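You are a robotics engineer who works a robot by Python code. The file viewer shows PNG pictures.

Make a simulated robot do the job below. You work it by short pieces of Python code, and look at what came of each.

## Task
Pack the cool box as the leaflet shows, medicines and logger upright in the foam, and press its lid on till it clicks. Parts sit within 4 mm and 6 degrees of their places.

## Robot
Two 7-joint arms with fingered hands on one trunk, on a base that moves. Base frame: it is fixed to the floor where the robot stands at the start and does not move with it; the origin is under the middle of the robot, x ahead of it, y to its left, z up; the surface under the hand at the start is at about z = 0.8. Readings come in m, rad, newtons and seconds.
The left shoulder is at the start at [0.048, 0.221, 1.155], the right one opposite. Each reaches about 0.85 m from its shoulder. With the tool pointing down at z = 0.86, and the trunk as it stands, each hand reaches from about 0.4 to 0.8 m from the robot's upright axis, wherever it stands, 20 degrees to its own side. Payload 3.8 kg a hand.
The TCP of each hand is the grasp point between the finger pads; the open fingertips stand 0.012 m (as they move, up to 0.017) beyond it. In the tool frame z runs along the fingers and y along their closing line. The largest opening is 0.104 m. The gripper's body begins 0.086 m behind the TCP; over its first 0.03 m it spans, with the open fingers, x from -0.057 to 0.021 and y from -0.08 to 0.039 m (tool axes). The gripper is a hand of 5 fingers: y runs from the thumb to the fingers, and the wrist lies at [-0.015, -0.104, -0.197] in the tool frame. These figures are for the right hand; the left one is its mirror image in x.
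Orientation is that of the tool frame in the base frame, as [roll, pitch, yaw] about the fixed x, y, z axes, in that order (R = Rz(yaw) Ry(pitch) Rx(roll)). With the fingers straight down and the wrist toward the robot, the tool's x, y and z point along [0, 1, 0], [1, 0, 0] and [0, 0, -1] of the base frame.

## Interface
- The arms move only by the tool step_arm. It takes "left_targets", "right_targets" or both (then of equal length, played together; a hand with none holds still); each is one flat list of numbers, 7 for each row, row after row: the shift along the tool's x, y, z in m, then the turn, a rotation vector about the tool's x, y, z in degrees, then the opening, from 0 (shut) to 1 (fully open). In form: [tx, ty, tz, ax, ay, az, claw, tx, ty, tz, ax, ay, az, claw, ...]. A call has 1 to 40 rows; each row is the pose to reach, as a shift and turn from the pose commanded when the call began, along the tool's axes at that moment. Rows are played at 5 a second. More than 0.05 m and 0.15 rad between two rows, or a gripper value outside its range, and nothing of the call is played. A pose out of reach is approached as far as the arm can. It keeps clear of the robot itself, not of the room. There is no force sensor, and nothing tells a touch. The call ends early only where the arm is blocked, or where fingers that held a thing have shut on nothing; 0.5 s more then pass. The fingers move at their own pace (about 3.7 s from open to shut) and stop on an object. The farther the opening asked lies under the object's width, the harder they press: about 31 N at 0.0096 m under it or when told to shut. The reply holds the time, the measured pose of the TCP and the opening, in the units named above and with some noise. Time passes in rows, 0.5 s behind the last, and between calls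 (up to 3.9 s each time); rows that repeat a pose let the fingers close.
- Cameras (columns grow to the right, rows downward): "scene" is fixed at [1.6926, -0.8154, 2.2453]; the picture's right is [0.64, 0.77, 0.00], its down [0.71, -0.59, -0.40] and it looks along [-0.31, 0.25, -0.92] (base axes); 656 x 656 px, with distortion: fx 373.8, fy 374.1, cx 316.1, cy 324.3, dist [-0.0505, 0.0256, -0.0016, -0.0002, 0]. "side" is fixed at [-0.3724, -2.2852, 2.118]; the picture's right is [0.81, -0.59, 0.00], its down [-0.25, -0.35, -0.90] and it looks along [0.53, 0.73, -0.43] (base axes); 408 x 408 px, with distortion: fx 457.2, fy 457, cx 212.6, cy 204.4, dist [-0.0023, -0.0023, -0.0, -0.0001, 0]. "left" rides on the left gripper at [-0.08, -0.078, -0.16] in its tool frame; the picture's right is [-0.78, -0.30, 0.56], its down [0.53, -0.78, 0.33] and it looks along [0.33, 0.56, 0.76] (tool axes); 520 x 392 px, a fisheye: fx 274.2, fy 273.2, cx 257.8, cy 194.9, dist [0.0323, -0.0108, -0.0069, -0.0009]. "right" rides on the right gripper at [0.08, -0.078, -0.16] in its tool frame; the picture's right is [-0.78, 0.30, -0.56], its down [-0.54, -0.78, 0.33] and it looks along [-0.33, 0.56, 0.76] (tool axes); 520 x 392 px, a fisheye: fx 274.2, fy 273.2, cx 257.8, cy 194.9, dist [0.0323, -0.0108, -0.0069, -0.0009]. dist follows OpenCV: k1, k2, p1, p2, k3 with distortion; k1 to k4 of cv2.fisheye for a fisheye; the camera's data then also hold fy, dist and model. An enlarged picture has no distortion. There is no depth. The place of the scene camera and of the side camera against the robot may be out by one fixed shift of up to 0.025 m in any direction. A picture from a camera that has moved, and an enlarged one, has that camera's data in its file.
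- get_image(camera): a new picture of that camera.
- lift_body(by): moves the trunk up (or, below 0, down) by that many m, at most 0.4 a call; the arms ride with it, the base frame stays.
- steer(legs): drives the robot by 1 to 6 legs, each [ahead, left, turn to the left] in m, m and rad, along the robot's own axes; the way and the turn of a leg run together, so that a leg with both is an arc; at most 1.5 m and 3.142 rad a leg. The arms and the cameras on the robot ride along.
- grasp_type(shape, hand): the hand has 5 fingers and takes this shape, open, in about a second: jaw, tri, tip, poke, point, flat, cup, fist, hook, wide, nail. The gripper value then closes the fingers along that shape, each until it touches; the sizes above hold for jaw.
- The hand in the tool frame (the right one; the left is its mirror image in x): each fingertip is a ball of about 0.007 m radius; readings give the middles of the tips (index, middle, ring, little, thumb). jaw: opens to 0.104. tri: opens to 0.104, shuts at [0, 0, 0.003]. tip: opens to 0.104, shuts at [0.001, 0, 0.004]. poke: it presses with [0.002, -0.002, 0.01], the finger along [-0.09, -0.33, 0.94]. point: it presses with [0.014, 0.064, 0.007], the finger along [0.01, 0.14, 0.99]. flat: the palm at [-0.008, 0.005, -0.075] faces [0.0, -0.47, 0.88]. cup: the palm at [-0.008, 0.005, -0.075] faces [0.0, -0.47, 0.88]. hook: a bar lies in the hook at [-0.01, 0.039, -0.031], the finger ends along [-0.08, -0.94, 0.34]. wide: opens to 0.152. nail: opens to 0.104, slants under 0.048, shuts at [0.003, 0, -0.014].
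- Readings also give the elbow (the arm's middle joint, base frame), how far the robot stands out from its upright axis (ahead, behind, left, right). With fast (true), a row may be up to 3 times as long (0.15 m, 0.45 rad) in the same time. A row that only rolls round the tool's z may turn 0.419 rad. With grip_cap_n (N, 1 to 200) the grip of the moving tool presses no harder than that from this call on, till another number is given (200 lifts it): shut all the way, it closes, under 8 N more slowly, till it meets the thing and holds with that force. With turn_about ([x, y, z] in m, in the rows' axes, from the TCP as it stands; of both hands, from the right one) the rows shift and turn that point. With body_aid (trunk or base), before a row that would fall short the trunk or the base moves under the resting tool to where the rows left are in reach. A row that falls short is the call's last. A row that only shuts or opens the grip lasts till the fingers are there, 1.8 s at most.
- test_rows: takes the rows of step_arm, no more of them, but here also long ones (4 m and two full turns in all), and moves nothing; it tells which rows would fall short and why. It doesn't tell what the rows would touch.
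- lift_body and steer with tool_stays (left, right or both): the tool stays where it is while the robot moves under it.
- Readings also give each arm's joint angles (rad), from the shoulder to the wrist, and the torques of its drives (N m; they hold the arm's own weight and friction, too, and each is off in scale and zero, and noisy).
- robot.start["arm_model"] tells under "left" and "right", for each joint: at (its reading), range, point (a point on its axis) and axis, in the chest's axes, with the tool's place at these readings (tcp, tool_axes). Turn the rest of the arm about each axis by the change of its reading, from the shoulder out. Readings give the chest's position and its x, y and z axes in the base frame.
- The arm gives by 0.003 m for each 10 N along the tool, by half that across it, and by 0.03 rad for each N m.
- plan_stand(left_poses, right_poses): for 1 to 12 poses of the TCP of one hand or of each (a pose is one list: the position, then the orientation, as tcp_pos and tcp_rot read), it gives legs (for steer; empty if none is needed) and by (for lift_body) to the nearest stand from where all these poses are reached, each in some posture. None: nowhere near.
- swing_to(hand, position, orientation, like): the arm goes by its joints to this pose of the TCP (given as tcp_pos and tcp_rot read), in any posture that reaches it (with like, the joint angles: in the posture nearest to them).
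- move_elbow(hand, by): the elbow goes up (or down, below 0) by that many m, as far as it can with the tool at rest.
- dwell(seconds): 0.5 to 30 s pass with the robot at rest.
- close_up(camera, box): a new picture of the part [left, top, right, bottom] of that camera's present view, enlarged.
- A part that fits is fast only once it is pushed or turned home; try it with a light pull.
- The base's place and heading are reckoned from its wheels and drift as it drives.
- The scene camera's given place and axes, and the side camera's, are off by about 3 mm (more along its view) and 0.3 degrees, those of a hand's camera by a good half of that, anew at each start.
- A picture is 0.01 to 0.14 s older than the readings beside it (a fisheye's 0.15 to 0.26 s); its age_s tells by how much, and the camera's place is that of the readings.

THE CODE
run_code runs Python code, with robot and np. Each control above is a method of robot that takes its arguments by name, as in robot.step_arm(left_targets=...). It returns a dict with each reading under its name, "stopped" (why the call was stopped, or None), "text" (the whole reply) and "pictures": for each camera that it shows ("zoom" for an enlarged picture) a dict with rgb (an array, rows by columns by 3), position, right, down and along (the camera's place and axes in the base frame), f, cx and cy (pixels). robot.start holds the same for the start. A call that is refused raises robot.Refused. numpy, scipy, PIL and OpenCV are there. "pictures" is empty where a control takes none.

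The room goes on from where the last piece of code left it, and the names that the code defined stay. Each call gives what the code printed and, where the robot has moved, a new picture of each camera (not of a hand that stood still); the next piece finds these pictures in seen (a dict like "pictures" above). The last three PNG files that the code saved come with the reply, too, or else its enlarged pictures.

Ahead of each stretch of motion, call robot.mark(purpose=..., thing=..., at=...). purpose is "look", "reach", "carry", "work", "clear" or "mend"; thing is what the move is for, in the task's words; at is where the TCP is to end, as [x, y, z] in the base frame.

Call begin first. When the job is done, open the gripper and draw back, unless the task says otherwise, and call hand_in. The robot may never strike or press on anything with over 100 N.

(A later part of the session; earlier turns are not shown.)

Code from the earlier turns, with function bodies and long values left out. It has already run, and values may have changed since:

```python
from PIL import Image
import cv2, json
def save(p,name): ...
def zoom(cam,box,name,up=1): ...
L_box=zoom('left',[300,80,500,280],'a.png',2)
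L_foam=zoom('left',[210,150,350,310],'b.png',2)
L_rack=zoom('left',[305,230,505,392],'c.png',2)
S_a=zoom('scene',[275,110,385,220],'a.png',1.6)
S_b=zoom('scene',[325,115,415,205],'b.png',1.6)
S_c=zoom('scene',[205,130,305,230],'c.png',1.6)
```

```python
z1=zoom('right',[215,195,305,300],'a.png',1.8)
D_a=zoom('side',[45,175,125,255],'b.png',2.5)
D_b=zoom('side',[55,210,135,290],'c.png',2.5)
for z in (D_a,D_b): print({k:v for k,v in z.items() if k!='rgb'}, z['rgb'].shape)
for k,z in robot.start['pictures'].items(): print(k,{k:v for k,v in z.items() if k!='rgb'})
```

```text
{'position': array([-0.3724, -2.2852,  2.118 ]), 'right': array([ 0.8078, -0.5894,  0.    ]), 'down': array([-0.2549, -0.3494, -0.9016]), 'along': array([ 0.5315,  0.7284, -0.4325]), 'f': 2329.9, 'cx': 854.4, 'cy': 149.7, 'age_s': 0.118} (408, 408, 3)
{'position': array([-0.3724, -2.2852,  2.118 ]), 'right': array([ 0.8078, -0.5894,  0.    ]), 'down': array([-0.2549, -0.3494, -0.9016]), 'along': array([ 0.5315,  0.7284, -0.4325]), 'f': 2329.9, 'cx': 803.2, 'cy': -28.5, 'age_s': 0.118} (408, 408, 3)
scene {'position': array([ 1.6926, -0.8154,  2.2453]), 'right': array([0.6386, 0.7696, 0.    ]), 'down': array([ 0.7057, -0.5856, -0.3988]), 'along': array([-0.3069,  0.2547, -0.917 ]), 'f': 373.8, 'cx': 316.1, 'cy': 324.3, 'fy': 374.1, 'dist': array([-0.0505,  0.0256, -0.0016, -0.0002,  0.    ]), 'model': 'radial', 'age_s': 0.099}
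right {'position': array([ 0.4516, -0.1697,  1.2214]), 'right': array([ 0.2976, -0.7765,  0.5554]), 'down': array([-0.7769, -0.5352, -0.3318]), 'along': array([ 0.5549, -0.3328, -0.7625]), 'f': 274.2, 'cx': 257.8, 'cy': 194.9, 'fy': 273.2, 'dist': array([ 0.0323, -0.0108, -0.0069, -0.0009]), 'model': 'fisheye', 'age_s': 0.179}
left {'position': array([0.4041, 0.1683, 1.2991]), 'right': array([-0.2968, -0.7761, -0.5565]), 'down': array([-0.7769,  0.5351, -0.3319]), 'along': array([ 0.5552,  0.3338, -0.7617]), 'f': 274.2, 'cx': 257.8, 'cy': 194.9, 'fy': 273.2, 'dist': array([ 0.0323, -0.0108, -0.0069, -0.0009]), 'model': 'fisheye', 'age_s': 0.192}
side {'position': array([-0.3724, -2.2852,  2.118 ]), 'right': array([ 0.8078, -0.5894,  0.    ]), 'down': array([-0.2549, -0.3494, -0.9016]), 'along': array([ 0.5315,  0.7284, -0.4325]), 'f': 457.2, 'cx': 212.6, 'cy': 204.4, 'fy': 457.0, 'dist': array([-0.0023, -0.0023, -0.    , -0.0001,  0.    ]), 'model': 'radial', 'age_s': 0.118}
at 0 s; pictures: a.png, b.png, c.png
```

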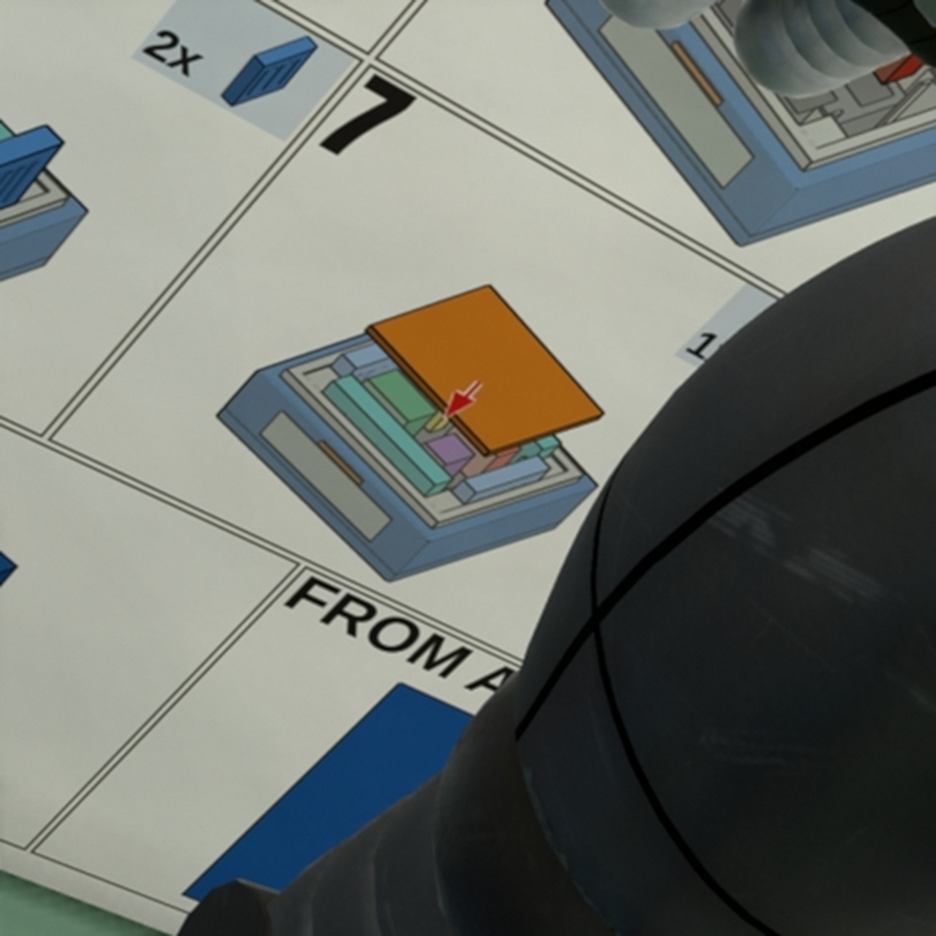

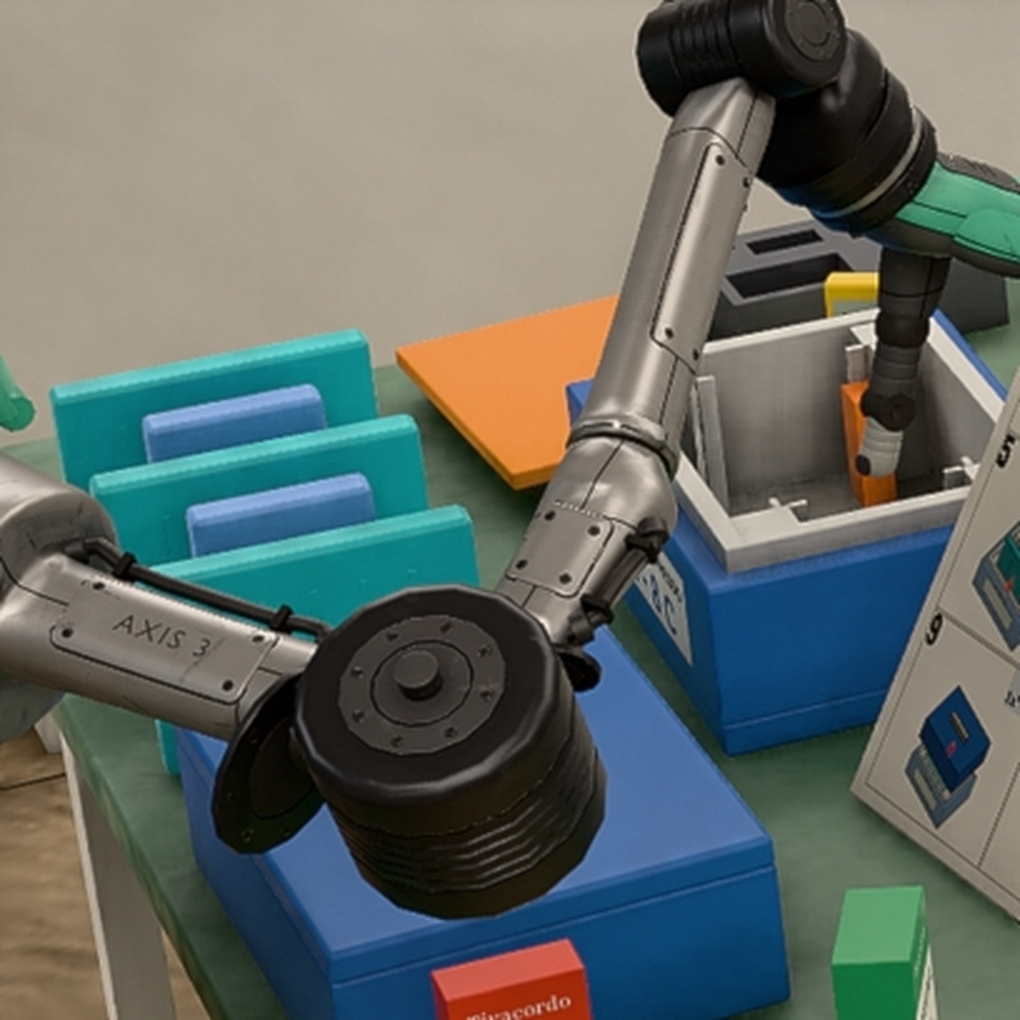

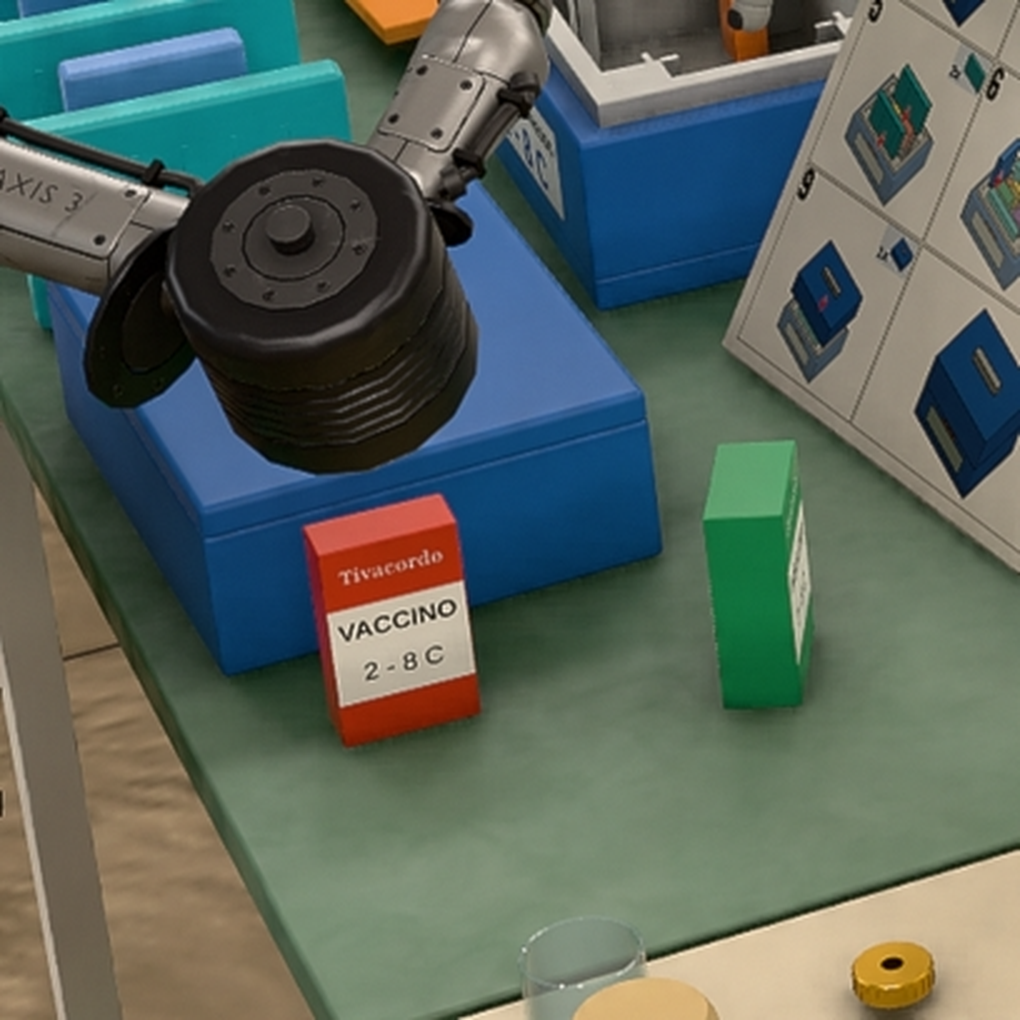

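```python
from scipy.spatial.transform import Rotation as Rot
from scipy.optimize import least_squares
np.set_printoptions(precision=4,suppress=True,linewidth=160)
def ray(z,u,v,up=1):
    u=(u+0.5)/up-0.5; v=(v+0.5)/up-0.5
    d=z['along']+z['right']*(u-z['cx'])/z['f']+z['down']*(v-z['cy'])/z['f']
    return np.array(z['position'],float),d/np.linalg.norm(d)
def proj(z,P,up=1):
    P=np.atleast_2d(P)-z['position']
    w=P@z['along']
    u=z['cx']+z['f']*(P@z['right'])/w; v=z['cy']+z['f']*(P@z['down'])/w
    return np.stack([(u+0.5)*up-0.5,(v+0.5)*up-0.5],1)
def onz(z,u,v,h,up=1):
    o,d=ray(z,u,v,up); return o+d*(h-o[2])/d[2]
def tri(rays):
    A=np.zeros((3,3));b=np.zeros(3)
    for o,d in rays:
        M=np.eye(3)-np.outer(d,d);A+=M;b+=M@o
    p=np.linalg.solve(A,b)
    return p,[round(float(np.linalg.norm(np.cross(p-o,d)))*1000,1) for o,d in rays]
us=1049/656
pts={
'collar++':[(L_box,65,476,2),(S_a,688,572,us)],
'collar+-':[(L_box,531,222,2),(S_a,327,746,us)],
'collar--':[(L_box,808,525,2),(S_a,165,543,us),(D_a,725,551,2.5)],
'collar-+':[(L_box,178,762,2),(S_a,519,379,us)],
'blue++':[(L_box,46,478,2),(S_a,720,594,us)],
'blue+-':[(L_box,549,206,2),(S_a,320,790,us)],
'blue--':[(L_box,874,551,2),(S_a,134,555,us),(D_a,712,590,2.5)],
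'blue-+':[(L_box,170,806,2),(S_a,527,376,us),(D_a,567,385,2.5)],
'bot--':[(L_box,810,636,2),(D_a,727,755,2.5)],
'div++':[(L_foam,307,664,2),(S_b,551,431,us)],
'div+-':[(L_foam,740,430,2),(S_b,260,602,us)],
'div-+':[(S_b,382,282,us),(D_a,397,349,2.5)],
'div--':[(L_foam,921,812,2),(D_a,514,476,2.5)],
'foam--':[(L_foam,436,469,2),(S_b,476,521,us)],
'foam+-':[(L_foam,348,131,2),(S_b,671,727,us)],
'foam--b':[(L_foam,499,497,2),(S_b,463,597,us)],
'foam+-b':[(L_foam,410,177,2),(S_b,657,801,us)],
'foamn1':[(L_foam,277,547,2),(S_b,595,463,us)],
'foamn2':[(L_foam,229,508,2),(S_b,656,478,us)],
'pur1':[(L_box,416,155,2),(S_a,426,850,us)],
'pur2':[(L_box,350,192,2),(S_a,479,827,us)],
'pur3':[(L_box,380,233,2),(S_a,446,786,us)],
'pur4':[(L_box,449,194,2),(S_a,394,809,us)],
}
for k,v in pts.items():
    print(k,*tri([ray(*a) for a in v]))
```

```text
collar++ [0.6996 0.2092 0.8809] [0.7, 0.7]
collar+- [ 0.6711 -0.0154  0.8843] [3.4, 3.4]
collar-- [0.5052 0.0089 0.8872] [5.8, 7.7, 5.2]
collar-+ [0.5348 0.2333 0.8766] [0.3, 0.3]
blue++ [0.7138 0.22   0.8699] [0.5, 0.5]
blue+- [ 0.6814 -0.0297  0.8718] [4.2, 4.2]
blue-- [ 0.4916 -0.0022  0.8759] [6.4, 7.8, 4.7]
blue-+ [0.524  0.2479 0.8711] [3.7, 6.0, 6.2]
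bot-- [ 0.4854 -0.0025  0.7957] [1.6, 1.6]
div++ [0.6337 0.4572 0.8077] [4.0, 4.0]
div+- [0.6277 0.2788 0.8074] [0.5, 0.5]
div-+ [0.513  0.4573 0.8148] [6.1, 6.1]
div-- [0.4986 0.2789 0.8219] [2.4, 2.4]
foam-- [0.6654 0.3762 0.824 ] [2.3, 2.3]
foam+- [0.8126 0.3572 0.8275] [3.3, 3.3]
foam--b [0.6652 0.3755 0.7806] [2.2, 2.2]
foam+-b [0.8122 0.3584 0.7819] [2.4, 2.4]
foamn1 [0.6726 0.4454 0.8234] [4.2, 4.2]
foamn2 [0.6976 0.4598 0.8242] [4.4, 4.4]
pur1 [ 0.748  -0.0134  0.8737] [2.7, 2.7]
pur2 [0.7536 0.0172 0.8732] [2.4, 2.4]
pur3 [0.7218 0.0219 0.8724] [2.6, 2.6]
pur4 [ 0.7169 -0.009   0.8735] [3.1, 3.1]
at 0 s; pictures: none, as the robot has not moved
```

```python
R_box=zoom('right',[0,20,150,230],'a.png',2)
R_grn=zoom('right',[20,250,240,392],'b.png',2)
L_lf=zoom('left',[380,10,520,190],'c.png',2)
for z in (R_box,R_grn,L_lf): print({k:v for k,v in z.items() if k in('f','cx','cy')}, z['rgb'].shape)
```

```text
{'f': 223.4, 'cx': 478.7, 'cy': 478.7} (520, 520, 3)
{'f': 342.1, 'cx': 542.3, 'cy': -0.8} (520, 520, 3)
{'f': 244.7, 'cx': -4.9, 'cy': 524.5} (520, 520, 3)
at 0 s; pictures: a.png, b.png, c.png
```

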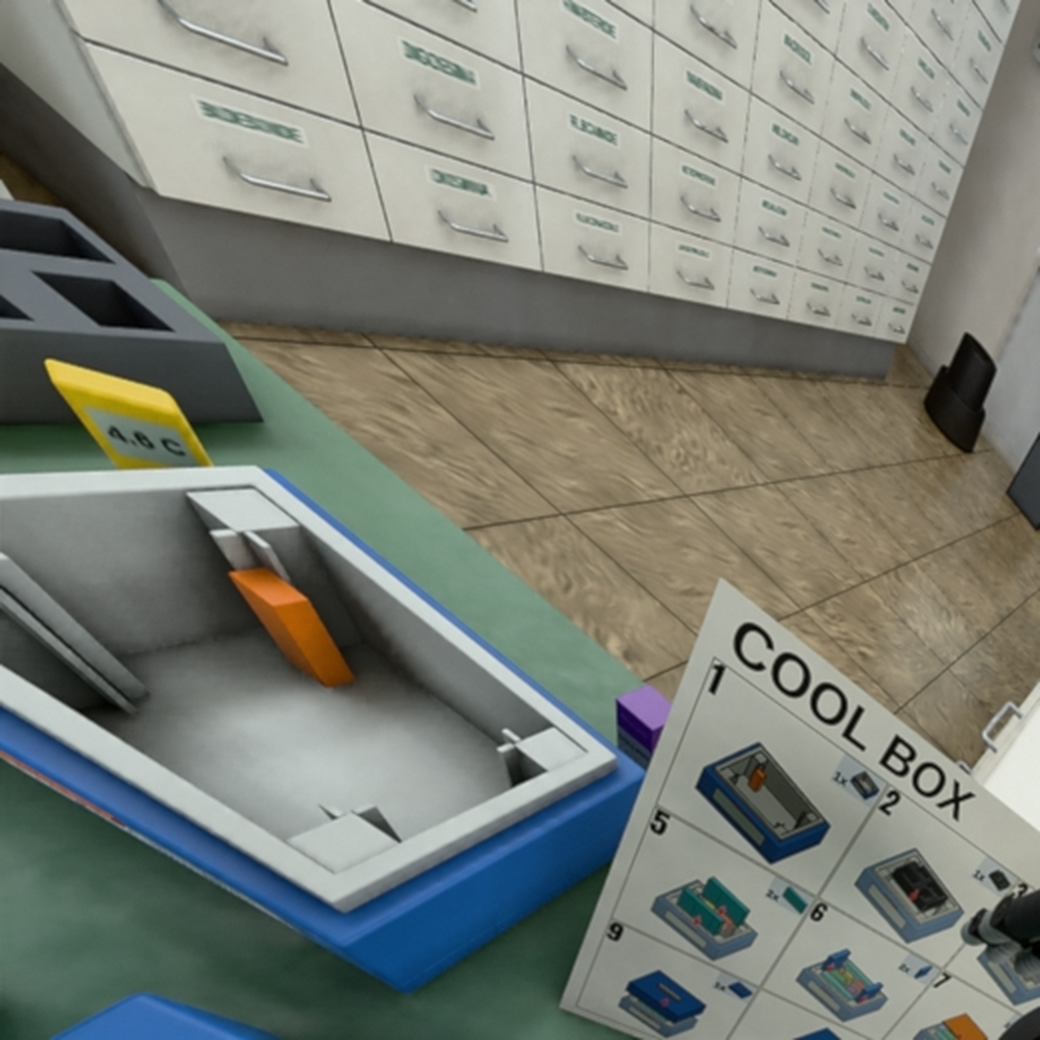

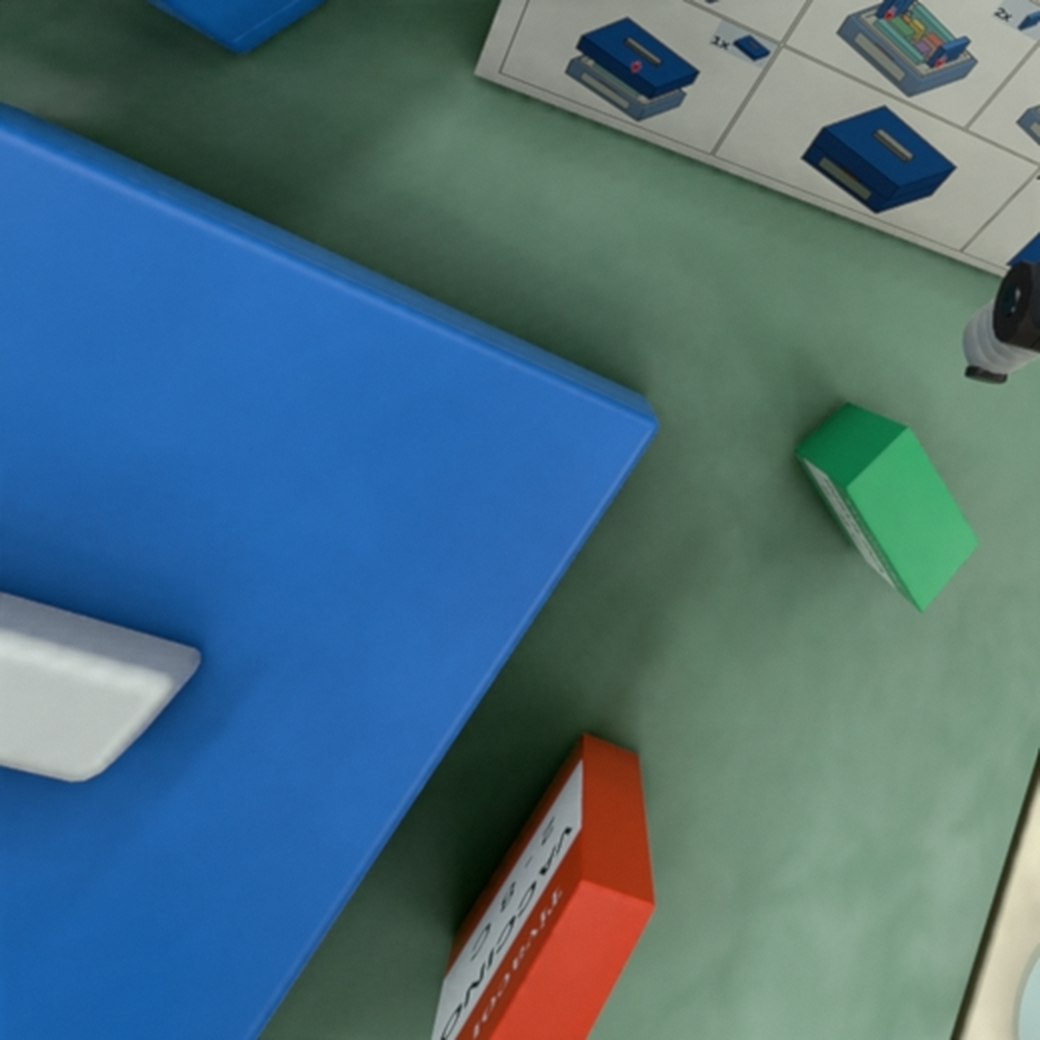

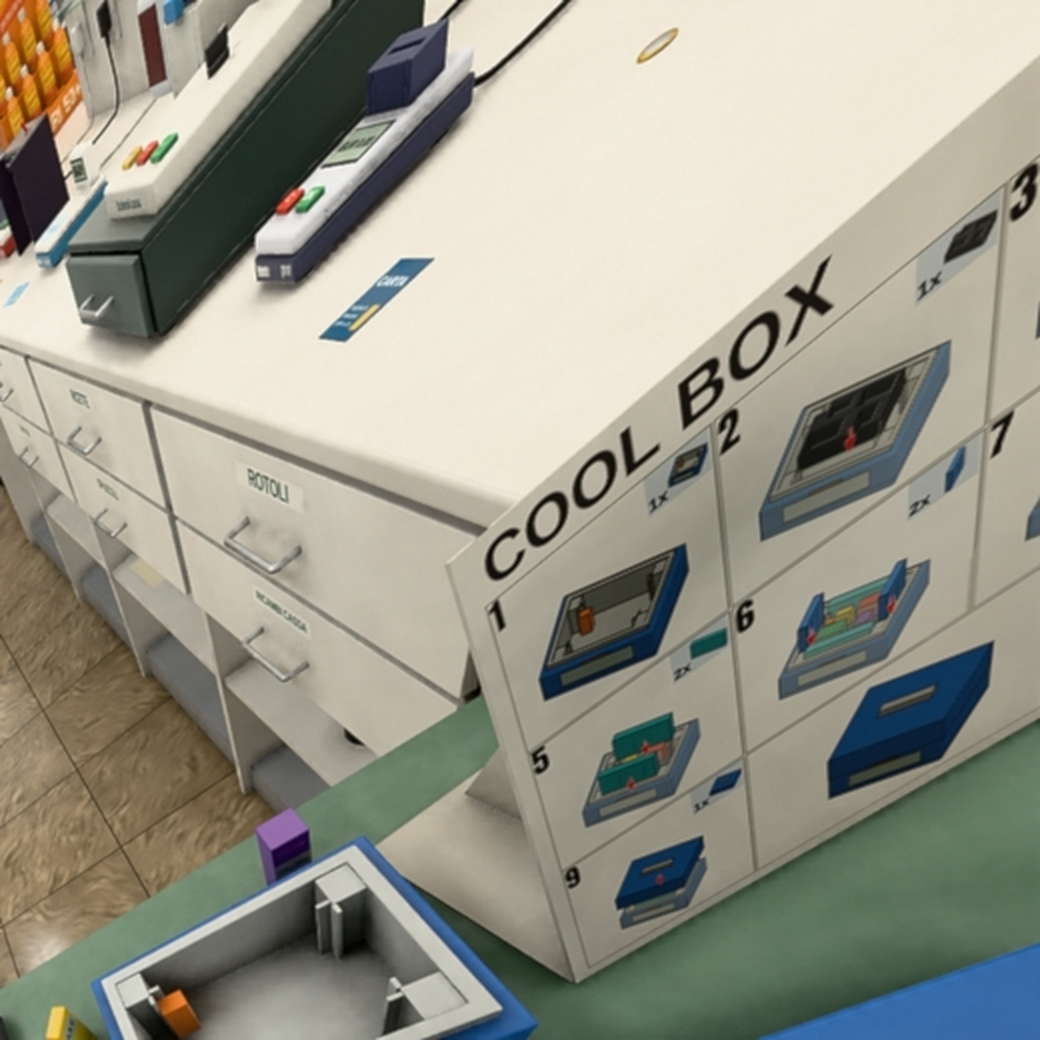

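```python
S_lh=zoom('scene',[280,20,380,120],'a.png',1.6)
D_lh=zoom('side',[40,120,108,188],'b.png',2.5)
D_rh=zoom('side',[85,165,153,233],'c.png',2.5)
def Rm(rpy): return Rot.from_euler('xyz',rpy).as_matrix()
st=robot.start
def tips(r,h): return np.array(r[h+'_tcp_pos'])+np.array(r[h+'_fingertips'])@Rm(r[h+'_tcp_rot']).T
print(proj(S_lh,tips(st,'left'),us));print(proj(D_lh,tips(st,'left'),2.5));print(proj(D_rh,tips(st,'right'),2.5));print(proj(S_c,tips(st,'right'),us))
```

```text
[[561.261  852.7924]
 [590.9979 840.6264]
 [624.2613 812.968 ]
 [648.4986 753.3271]
 [399.3041 706.8326]]
[[711.3865 693.9891]
 [698.054  685.0055]
 [683.7828 658.5908]
 [658.0564 605.9261]
 [422.8243 747.8657]]
[[716.3274 582.1717]
 [738.9718 602.3093]
 [764.0592 606.4852]
 [774.1636 574.5536]
 [422.6774 670.5499]]
[[513.5648 450.7808]
 [479.6648 473.5618]
 [442.7467 486.784 ]
 [401.6858 465.494 ]
 [334.7361 293.4067]]
at 0 s; pictures: a.png, b.png, c.png
```

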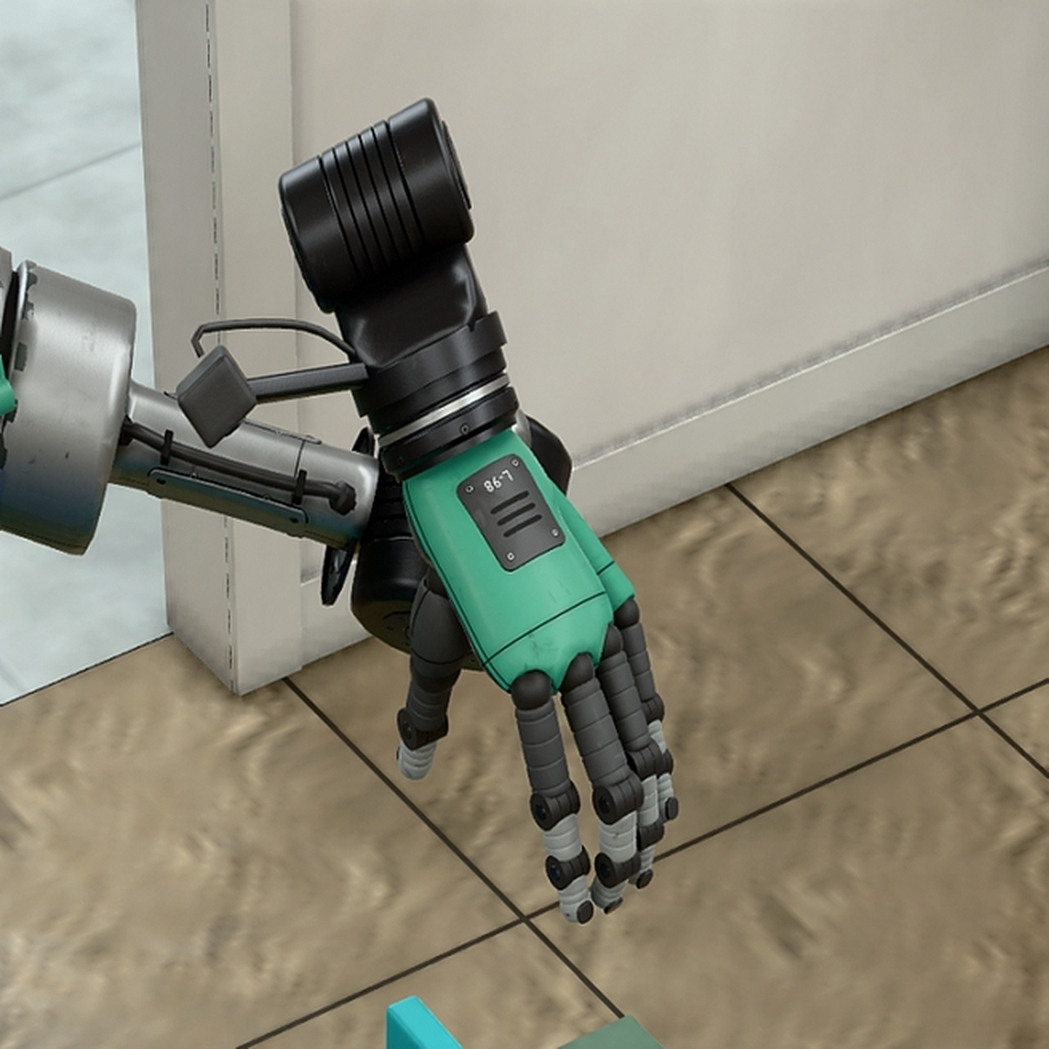

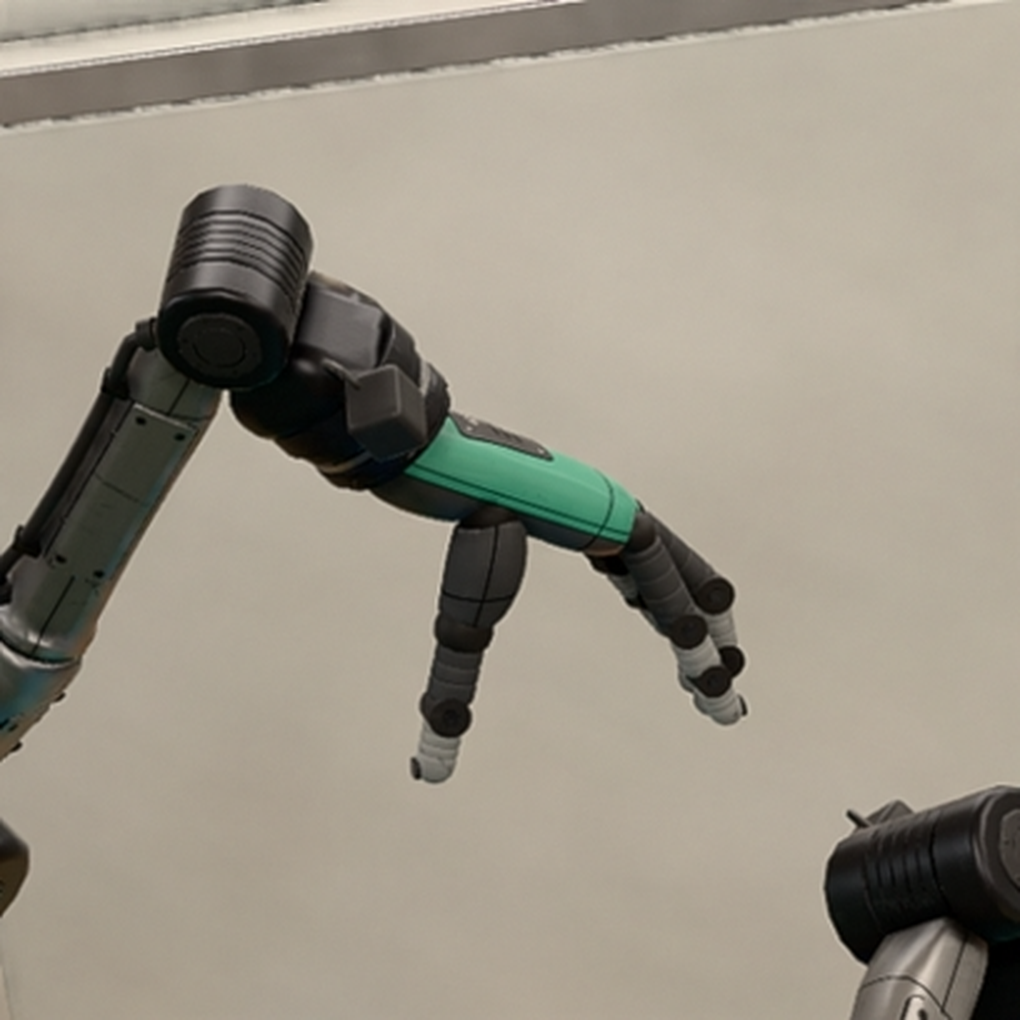

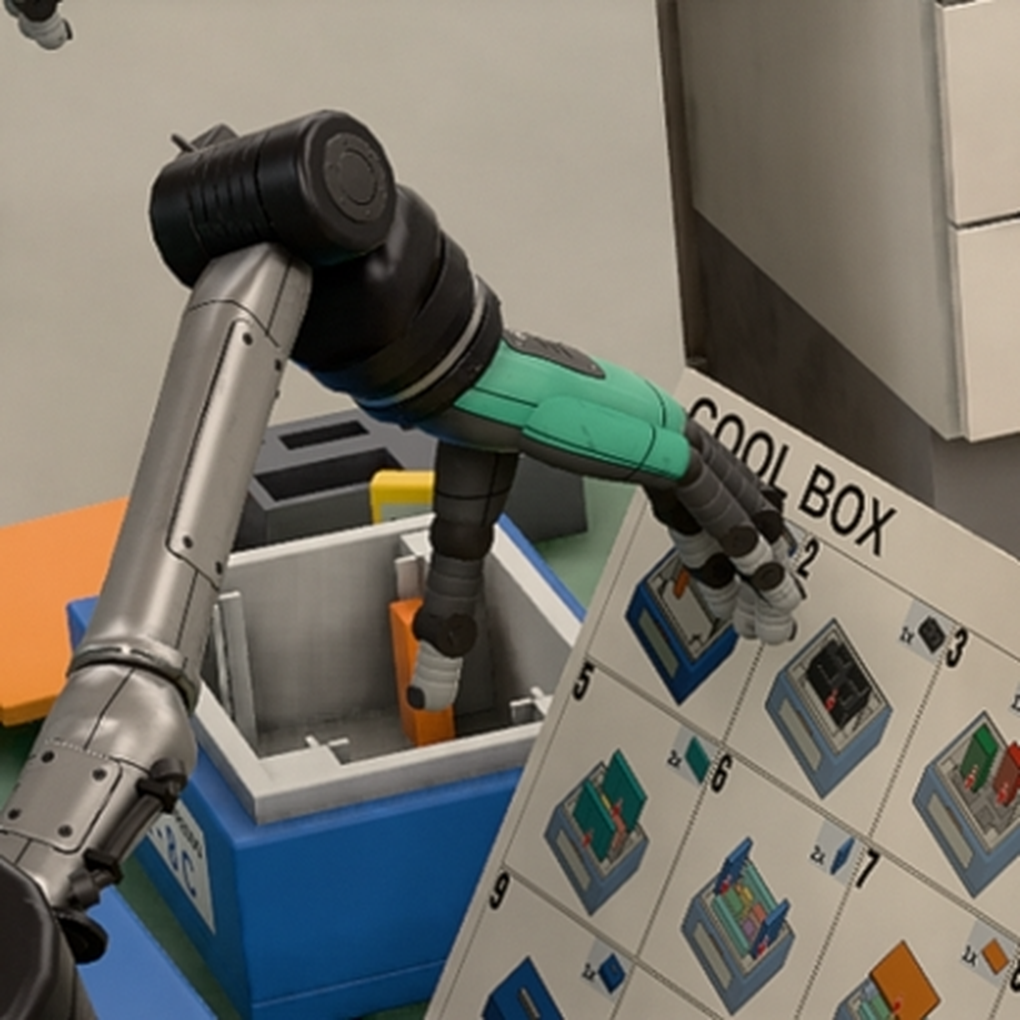

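```python
for z,c in [(L_box,'left'),(L_foam,'left'),(L_rack,'left'),(L_lf,'left'),(R_box,'right'),(R_grn,'right'),(S_a,'scene'),(S_b,'scene'),(S_c,'scene'),(S_lh,'scene'),(D_a,'side'),(D_b,'side'),(D_lh,'side'),(D_rh,'side')]:
    z['cam']=c; z['stop']=0; z['up']={'left':2,'right':2,'scene':us,'side':2.5}[c]
CAL={c:np.zeros(6) for c in ('left','right','scene','side')}
def cal(z,C=None,extra=None):
    c=(C or CAL)[z['cam']]
    if extra is not None: c=c+extra
    M=np.stack([z['right'],z['down'],z['along']],1)
    U,_,Vt=np.linalg.svd(M); M=U@Vt
    M2=M@Rot.from_rotvec(c[3:]).as_matrix()
    o=dict(z); o['position']=z['position']+M@c[:3]; o['right'],o['down'],o['along']=M2.T
    return o
P={k:[a[:3] for a in v] for k,v in pts.items()}
P['collar++']+=[(R_box,256,466)]
P['collar+-']+=[(R_box,616,759)]
P['collar--']+=[(R_box,333,901),(D_rh,254,800)]
P['bot--']+=[(R_box,407,993),(R_grn,240,53),(D_b,601,309)]
P['blue--']+=[(R_box,338,943)]
P['foam+-']+=[(R_box,225,343)]
P['foam+-b']+=[(R_box,263,421),(D_rh,587,530)]
P['foam++']=[(R_box,66,208),(S_b,824,647)]
P['pur2']+=[(R_box,647,686)]
P['pur3']+=[(R_box,616,699)]
P['lf_tl']=[(R_box,721,578),(L_lf,447,565),(S_a,246,536),(S_c,997,381),(D_rh,686,367)]
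P['lf_bl']=[(R_box,560,1006),(L_lf,578,982),(L_box,943,478),(D_a,851,789),(D_b,723,343),(R_grn,474,73)]
P['g1']=[(R_grn,847,488),(S_c,294,612),(D_b,718,444)]
P['g2']=[(R_grn,907,427),(S_c,303,664),(D_b,794,440)]
P['g3']=[(R_grn,978,543),(S_c,171,680),(D_b,783,515)]
P['g4']=[(R_grn,922,612),(S_c,165,627),(D_b,703,519)]
P['g2b']=[(R_grn,848,403),(S_c,338,799)]
P['g3b']=[(S_c,214,814),(D_b,801,706)]
P['r1']=[(R_grn,581,881),(S_c,216,445),(D_b,441,493)]
P['r2']=[(R_grn,655,906),(S_c,168,464),(D_b,455,522)]
P['r3']=[(S_c,118,390),(D_b,317,557)]
P['r4']=[(S_c,165,372),(D_b,304,525)]
P['r1b']=[(R_grn,584,733),(S_c,256,588)]
P['r2b']=[(R_grn,638,754),(S_c,211,607),(D_b,481,713)]
P['table++']=[(S_b,916,760),(R_box,164,280)]
P['key1']=[(L_box,209,491),(R_box,308,599)]
P['key2']=[(L_box,181,537),(R_box,230,571)]
del P['key1'],P['key2']
tl,tr=tips(st,'left'),tips(st,'right')
K=[(S_lh,573,905,tl[0]),(S_lh,415,762,tl[4]),(S_lh,607,894,tl[1]),(D_lh,724,706,tl[0]),(D_lh,435,763,tl[4]),(D_rh,433,687,tr[4]),(D_rh,774,622,tr[2]),(S_c,538,501,tr[0]),(S_c,424,513,tr[3]),(S_c,470,536,tr[2])]
names=list(P); cams=list(CAL)
X0=np.array([tri([ray(z,u,v,z['up']) for z,u,v in P[n]])[0] for n in names])
def Mof(z): return np.stack([z['right'],z['down'],z['along']],1)
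def res(x):
    C={c:x[6*i:6*i+6] for i,c in enumerate(cams)}; sh=x[24:27]; X=x[27:].reshape(-1,3); r=[]
    cc={}
    def cz(z):
        if id(z) not in cc: cc[id(z)]=cal(z,C)
        return cc[id(z)]
    for n,p in zip(names,X):
        for z,u,v in P[n]: r+=list((proj(cz(z),p,z['up'])[0]-[u,v])/1.2)
    for z,u,v,p in K: r+=list((proj(cz(z),p,z['up'])[0]-[u,v])/3)
    for c in('left','right'): r+=list(C[c][:3]/0.002)+list(C[c][3:]/0.003)
    for c,z in(('scene',S_a),('side',D_a)): r+=list((C[c][:3]-Mof(z).T@sh)/[0.004,0.004,0.008])+list(C[c][3:]/0.005)
    r+=list(sh/0.015)
    return np.array(r)
s=least_squares(res,np.r_[np.zeros(27),X0.ravel()],loss='soft_l1',x_scale=0.001)
for i,c in enumerate(cams): CAL[c]=s.x[6*i:6*i+6]; print(c,CAL[c])
print(s.x[24:27], np.sqrt(np.mean(s.fun**2)))
for n,p in zip(names,s.x[27:].reshape(-1,3)):
    print(n,p,[np.round(proj(cal(z),p,z['up'])[0]-[u,v],1).tolist() for z,u,v in P[n]])
print([np.round(proj(cal(z),p,z['up'])[0]-[u,v],1).tolist() for z,u,v,p in K])
```

```text
left [-0.0005  0.0002  0.0006  0.0019 -0.0004  0.0005]
right [-0.0016 -0.     -0.0035 -0.0028 -0.0012 -0.0004]
scene [-0.0053 -0.0084 -0.0152  0.0025 -0.001  -0.0006]
side [-0.0013 -0.0102 -0.0063 -0.0014 -0.0006 -0.0014]
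[-0.0042 -0.0022  0.0135] 0.5868206510946116
collar++ [0.6885 0.2084 0.8989] [[-0.1, -0.1], [0.2, -0.5], [0.1, 0.4]]
collar+- [ 0.66   -0.0113  0.8987] [[0.9, 0.9], [0.5, -0.1], [1.1, -2.2]]
collar-- [0.499 0.01  0.899] [[0.1, 1.1], [-0.2, 0.8], [1.4, -0.1], [-0.8, 1.7], [1.0, -1.7]]
collar-+ [0.5282 0.2297 0.9001] [[0.7, -0.0], [0.9, -0.2]]
blue++ [0.7027 0.2189 0.8877] [[-0.6, 0.0], [-0.5, 0.2]]
blue+- [ 0.6705 -0.0257  0.8863] [[-0.6, -0.0], [-1.0, 0.0]]
blue-- [ 0.4852 -0.0008  0.8882] [[-0.6, 0.1], [-0.2, -0.4], [-1.8, -1.2], [2.5, 1.4]]
blue-+ [0.5173 0.2446 0.8863] [[-0.1, -0.2], [-0.1, -0.0], [-0.2, 0.1]]
bot-- [ 0.4843 -0.0001  0.8011] [[0.3, -1.5], [0.7, 0.3], [-1.0, -0.2], [-0.1, -0.6], [-1.3, 0.8]]
div++ [0.6264 0.4487 0.8301] [[0.5, -0.0], [0.5, -0.4]]
div+- [0.6193 0.2749 0.8293] [[-0.3, 0.0], [-0.4, 0.1]]
div-+ [0.504  0.4542 0.8288] [[0.0, -0.1], [0.0, 0.1]]
div-- [0.4962 0.2784 0.8288] [[-0.1, -0.4], [-0.9, 0.2]]
foam-- [0.6566 0.37   0.8451] [[-1.2, 0.1], [-1.4, 0.7]]
foam+- [0.8017 0.3538 0.8441] [[0.6, -0.0], [0.1, 0.6], [-0.3, -0.9]]
foam--b [0.6568 0.3694 0.8025] [[-0.3, 0.0], [-0.3, 0.2]]
foam+-b [0.8014 0.3549 0.7997] [[-0.7, 0.2], [-1.0, 0.6], [-0.1, -0.3], [0.3, -0.0]]
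foamn1 [0.6643 0.438  0.8442] [[0.6, -0.1], [0.6, -0.4]]
foamn2 [0.6889 0.4527 0.8443] [[0.3, -0.0], [0.3, -0.2]]
pur1 [ 0.7361 -0.0095  0.8874] [[0.1, 0.0], [0.1, -0.0]]
pur2 [0.7413 0.0208 0.887 ] [[-0.1, 0.9], [-0.5, -0.1], [2.5, -1.0]]
pur3 [0.7103 0.0251 0.887 ] [[-0.1, -0.0], [-0.3, 0.2], [-0.2, -0.2]]
pur4 [ 0.7055 -0.0051  0.8877] [[-0.1, -0.0], [-0.1, 0.0]]
foam++ [0.8111 0.4388 0.845 ] [[0.2, 0.4], [0.2, -0.9]]
lf_tl [ 0.6637 -0.0588  1.0646] [[-0.6, 0.7], [0.3, -2.0], [0.2, 0.1], [1.5, 0.7], [-0.9, -0.2]]
lf_bl [ 0.5144 -0.0696  0.8054] [[-1.1, -0.0], [-2.0, 0.6], [1.2, -0.2], [0.2, -0.1], [0.2, 0.4], [0.2, -0.5]]
g1 [ 0.4191 -0.2908  0.8919] [[-0.5, 0.3], [-0.1, -0.2], [0.9, -0.0]]
g2 [ 0.446  -0.3054  0.8913] [[-0.5, -1.7], [-1.9, -1.0], [0.3, 0.5]]
g3 [ 0.416  -0.3572  0.8914] [[0.6, -1.5], [-0.2, -0.5], [-1.1, 0.5]]
g4 [ 0.3888 -0.3418  0.8919] [[0.0, 0.8], [0.7, 0.2], [0.5, -0.1]]
g2b [ 0.4454 -0.3064  0.8008] [[-0.4, -0.6], [-0.7, -0.1]]
g3b [ 0.4152 -0.3576  0.8005] [[-0.1, 0.8], [-0.5, -0.4]]
r1 [ 0.3102 -0.2607  0.8922] [[0.4, -0.3], [0.1, -0.4], [-1.0, 0.1]]
r2 [ 0.3066 -0.2855  0.8923] [[-0.3, 0.4], [0.1, 1.2], [0.6, -0.4]]
r3 [ 0.2513 -0.2775  0.8919] [[-0.1, 0.8], [-0.4, -0.5]]
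r4 [ 0.2559 -0.2533  0.8927] [[0.1, -1.1], [0.6, 0.6]]
r1b [ 0.31   -0.2612  0.8006] [[0.2, 0.4], [0.6, 0.1]]
r2b [ 0.3066 -0.2855  0.8006] [[0.2, 1.0], [1.1, 1.0], [0.1, -0.3]]
table++ [0.8578 0.4639 0.7983] [[0.2, -0.4], [0.1, 0.3]]
[[3.2, 0.8], [0.8, -1.3], [-1.4, -0.4], [-0.5, 2.4], [0.8, -0.6], [1.1, 0.8], [0.5, 1.9], [-0.2, -3.8], [3.5, -0.5], [-2.1, -2.9]]
at 0 s; pictures: none, as the robot has not moved
```

```python
def Rz(a): return Rot.from_euler('z',a,degrees=True).as_matrix()
def ortho(z,cx,cy,yaw,h,hx,hy,res=0.00025,grid=0.01,name=None,raw=False):
    # picture up = local +x, picture left = local +y
    zc=z if raw else cal(z)
    n=int(2*hx/res);m=int(2*hy/res)
    a=hx-(np.arange(n)+.5)*res; b=hy-(np.arange(m)+.5)*res
    A,B=np.meshgrid(a,b,indexing='ij')
    Pw=np.stack([A.ravel(),B.ravel(),0*A.ravel()],1)@Rz(yaw).T+[cx,cy,h]
    uv=proj(zc,Pw).reshape(n,m,2).astype(np.float32)
    im=cv2.remap(z['rgb'],uv[...,0],uv[...,1],cv2.INTER_CUBIC)
    ov=im.copy()
    for g in np.arange(-int(hx/grid),int(hx/grid)+1):
        r=int(round((hx-g*grid)/res-.5)); cv2.line(ov,(0,r),(m,r),(255,0,0) if g else (255,255,0),1)
    for g in np.arange(-int(hy/grid),int(hy/grid)+1):
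        c=int(round((hy-g*grid)/res-.5)); cv2.line(ov,(c,0),(c,n),(255,0,0) if g else (255,255,0),1)
    im=cv2.addWeighted(im,0.7,ov,0.3,0)
    for g in np.arange(-int(hx/grid),int(hx/grid)+1):
        r=int(round((hx-g*grid)/res-.5)); cv2.putText(im,str(int(round(g*grid*1000))),(2,r+4),0,0.4,(255,255,0),1)
    for g in np.arange(-int(hy/grid),int(hy/grid)+1):
        c=int(round((hy-g*grid)/res-.5)); cv2.putText(im,str(int(round(g*grid*1000))),(c-12,12),0,0.4,(255,255,0),1)
    if name: Image.fromarray(im).save(name)
    return im
def Z(cam,box,name=None,up=None,stop=None):
    up=up or {'left':2,'right':2,'scene':us,'side':2.5}[cam]
    r=robot.close_up(camera=cam,box=[int(round(b)) for b in box]); z=dict(r['pictures']['zoom'])
    z['cam']=cam; z['up']=up; z['stop']=STOP[0]
    if name:
        im=Image.fromarray(z['rgb']); im.resize((int(round(im.width*up)),int(round(im.height*up))),Image.LANCZOS).save(name)
    return z
STOP=[0]
S_box=Z('scene',[283,140,357,214])
ortho(L_box,0.5939,0.1092,-7.47,0.897,0.1,0.13,name='a.png')
ortho(S_box,0.5939,0.1092,-7.47,0.897,0.1,0.13,name='b.png')
S_foam=Z('scene',[345,130,415,200])
ortho(S_foam,0.7339,0.4044,-6.4,0.845,0.085,0.06,res=0.00017,name='c.png')
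```

```text
at 0 s; pictures: a.png, b.png, c.png
```

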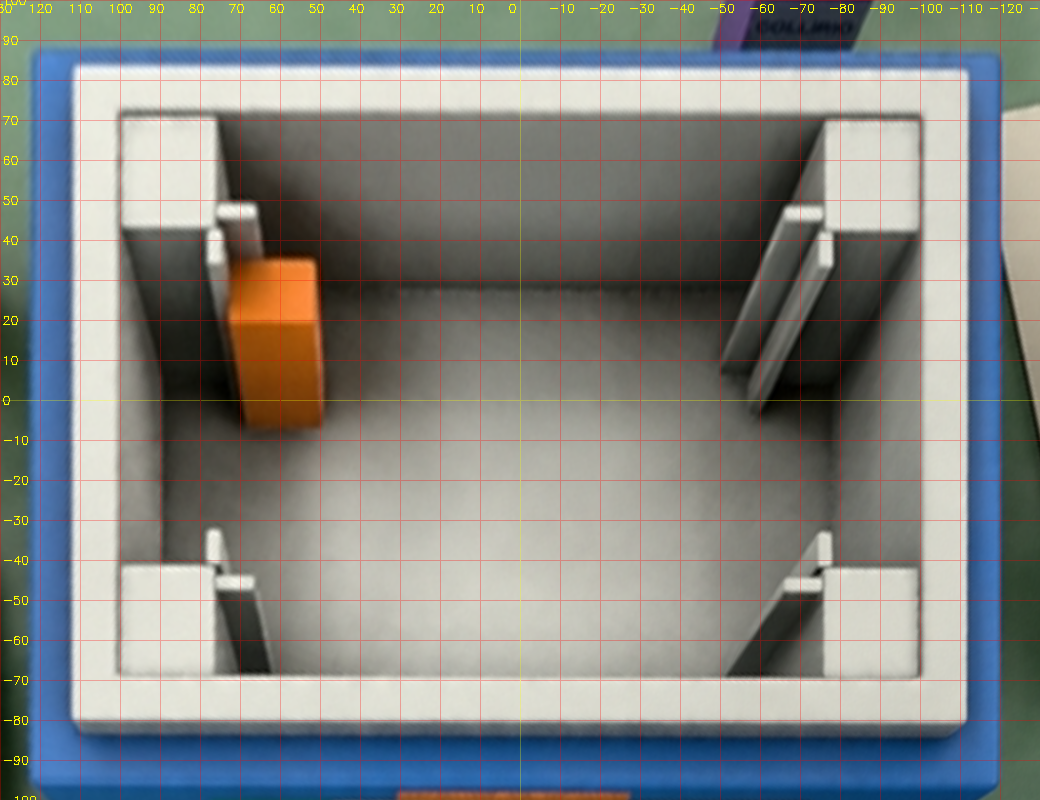

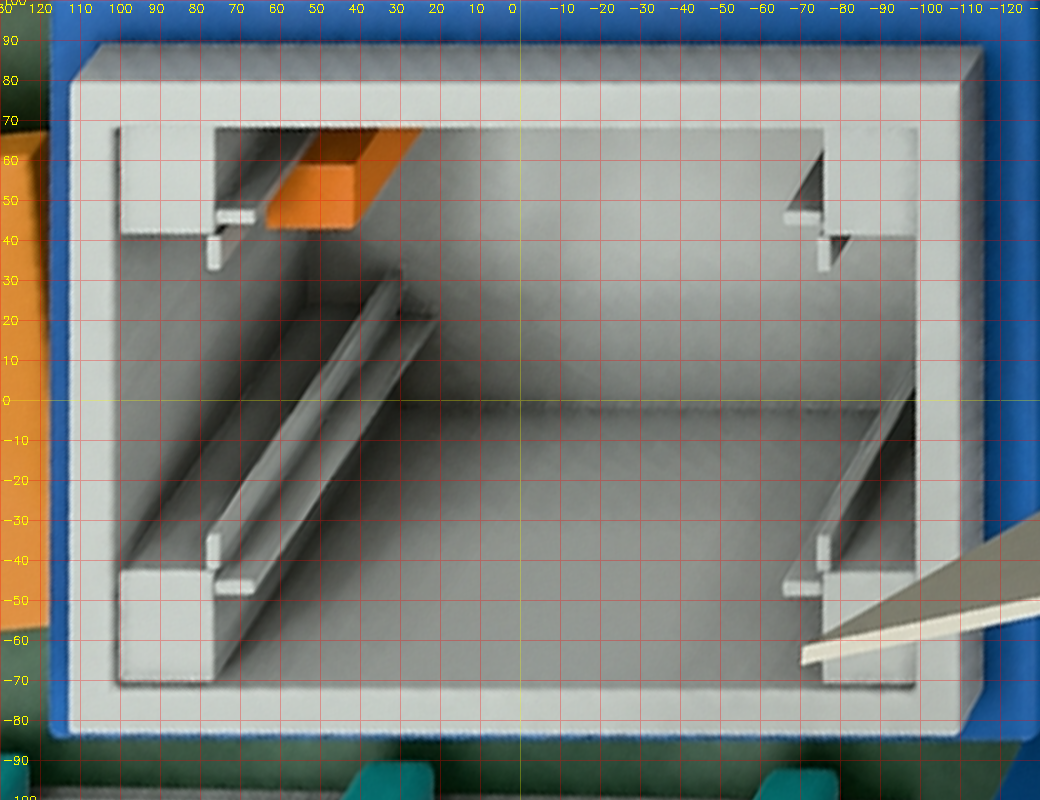

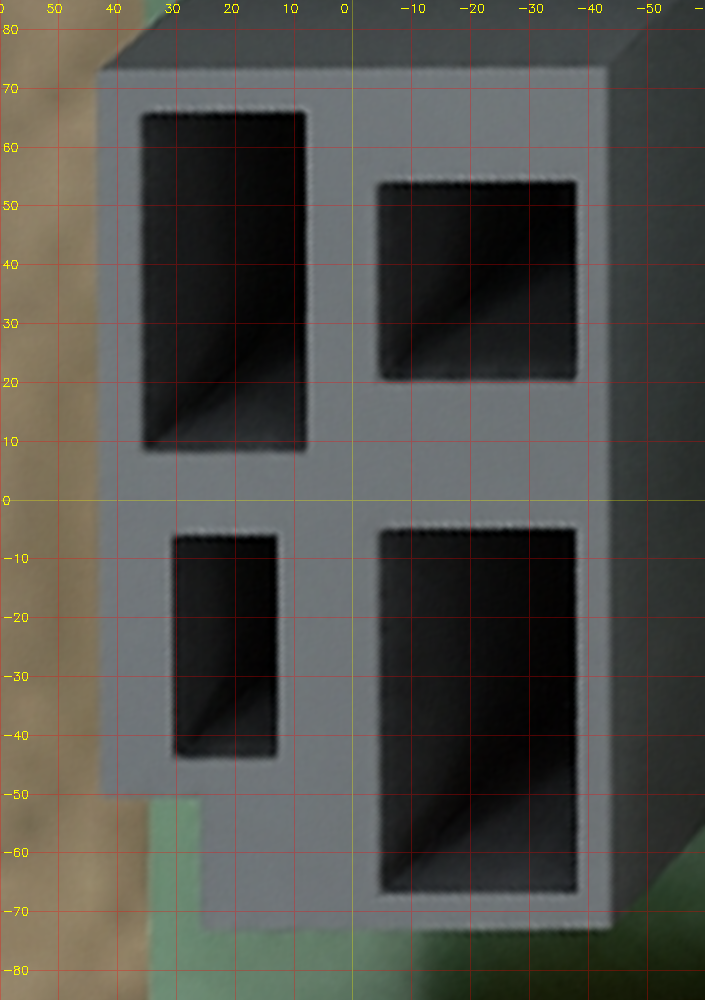

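```python
def T(*obs): return tri([ray(cal(z),u,v,z['up']) for z,u,v in obs])
def O(z,u,v,h): return onz(cal(z),u,v,h,z['up'])
print('packA top far',T((S_a,209,354),(L_rack,411,99),(D_a,466,512)))
print('packA top near',T((S_a,78,193),(L_rack,638,458)))
print('packC top far',T((S_a,383,283),(L_rack,208,146),(D_a,412,420)))
print('packC top near',T((S_a,248,123),(L_rack,343,456),(D_a,93,483)))
print('packE top far',T((S_a,551,208),(L_rack,57,183),(D_a,363,334)))
print('packE top near',T((S_a,413,54),(L_rack,128,456),(D_a,54,394)))
print('packB far',T((S_a,266,283),(L_rack,330,181),(D_a,367,480)))
print('packB near',T((S_a,194,195),(L_rack,426,363),(D_a,190,511)))
print('packD far',T((S_a,437,211),(L_rack,146,221),(D_a,320,391)))
print('packD near',T((S_a,361,124),(L_rack,200,377),(D_a,147,422)))
print('log top',T((L_foam,597,141),(S_b,367,620)),T((L_foam,580,245),(S_b,360,560)))
print('log bot',O(S_b,347,769,0.8),O(L_foam,712,333,0.8),O(L_foam,730,245,0.8))
print('lid',T((S_c,440,553),(R_grn,657,424),(D_b,644,394)),T((S_c,238,308),(D_b,202,513)),O(S_c,460,671,.8),O(S_c,876,458,.8),O(D_b,227,676,.8),O(L_box,820,772,.8))
print('handle',T((S_c,642,238),(L_rack,925,122)))
print('table',O(S_b,180,28,.8),O(S_b,916,760,.8),O(S_c,0,520,.8),O(D_b,330,1019,.8),O(D_b,1019,850,.8))
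print('floor of box',T((L_box,554,401),(S_a,0,0)) if 0 else '', T((R_box,132,712),(S_a,510,578)),T((R_box,354,680),(L_box,248,561)),T((R_box,332,686),(L_box,240,566)))
print('key top',T((L_box,209,491),(R_box,308,599)))
print('leaflet', T((S_c,207,940),(D_rh,0,0)) if 0 else '')
D_full=Z('side',[0,150,200,400],'a.png'); D_lf=Z('side',[100,180,190,280],'b.png'); S_rob=Z('scene',[130,0,400,270],'c.png')
```

```text
packA top far (array([0.4134, 0.1081, 0.905 ]), [1.2, 0.3, 1.2])
packA top near (array([0.2689, 0.1304, 0.9043]), [0.2, 0.2])
packC top far (array([0.43  , 0.2155, 0.9042]), [0.2, 0.3, 0.3])
packC top near (array([0.2849, 0.2365, 0.9044]), [0.8, 1.0, 1.0])
packE top far (array([0.4456, 0.3214, 0.905 ]), [1.2, 0.8, 0.5])
packE top near (array([0.3011, 0.3445, 0.9038]), [0.5, 0.5, 0.1])
packB far (array([0.39  , 0.1669, 0.9041]), [0.9, 1.5, 0.8])
packB near (array([0.3107, 0.1788, 0.9053]), [1.0, 0.3, 1.2])
packD far (array([0.4055, 0.2738, 0.9036]), [0.4, 0.7, 0.8])
packD near (array([0.3264, 0.285 , 0.9048]), [0.3, 0.1, 0.4])
log top (array([0.7001, 0.26  , 0.8873]), [0.4, 0.4]) (array([0.6721, 0.2801, 0.8873]), [0.5, 0.5])
log bot [0.6985 0.2604 0.8   ] [0.6688 0.2747 0.8   ] [0.6942 0.2549 0.8   ]
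lid (array([ 0.4194, -0.213 ,  0.8786]), [1.7, 1.7, 0.3]) (array([ 0.2318, -0.1982,  0.8804]), [0.5, 0.5]) [ 0.4174 -0.2141  0.8   ] [0.4383 0.0289 0.8   ] [ 0.2325 -0.1965  0.8   ] [0.4386 0.032  0.8   ]
handle (array([ 0.3419, -0.0288,  0.9005]), [2.2, 2.2])
table [0.285  0.5213 0.8   ] [0.8589 0.4622 0.8   ] [ 0.1902 -0.3349  0.8   ] [ 0.1775 -0.449   0.8   ] [ 0.4404 -0.5025  0.8   ]
floor of box  (array([0.5608, 0.1978, 0.8049]), [1.4, 1.4]) (array([0.6394, 0.1573, 0.8155]), [6.2, 6.2]) (array([0.634 , 0.1622, 0.8138]), [0.7, 0.7])
key top (array([0.6448, 0.1549, 0.88  ]), [0.3, 0.3])
leaflet
at 0 s; pictures: a.png, b.png, c.png
```

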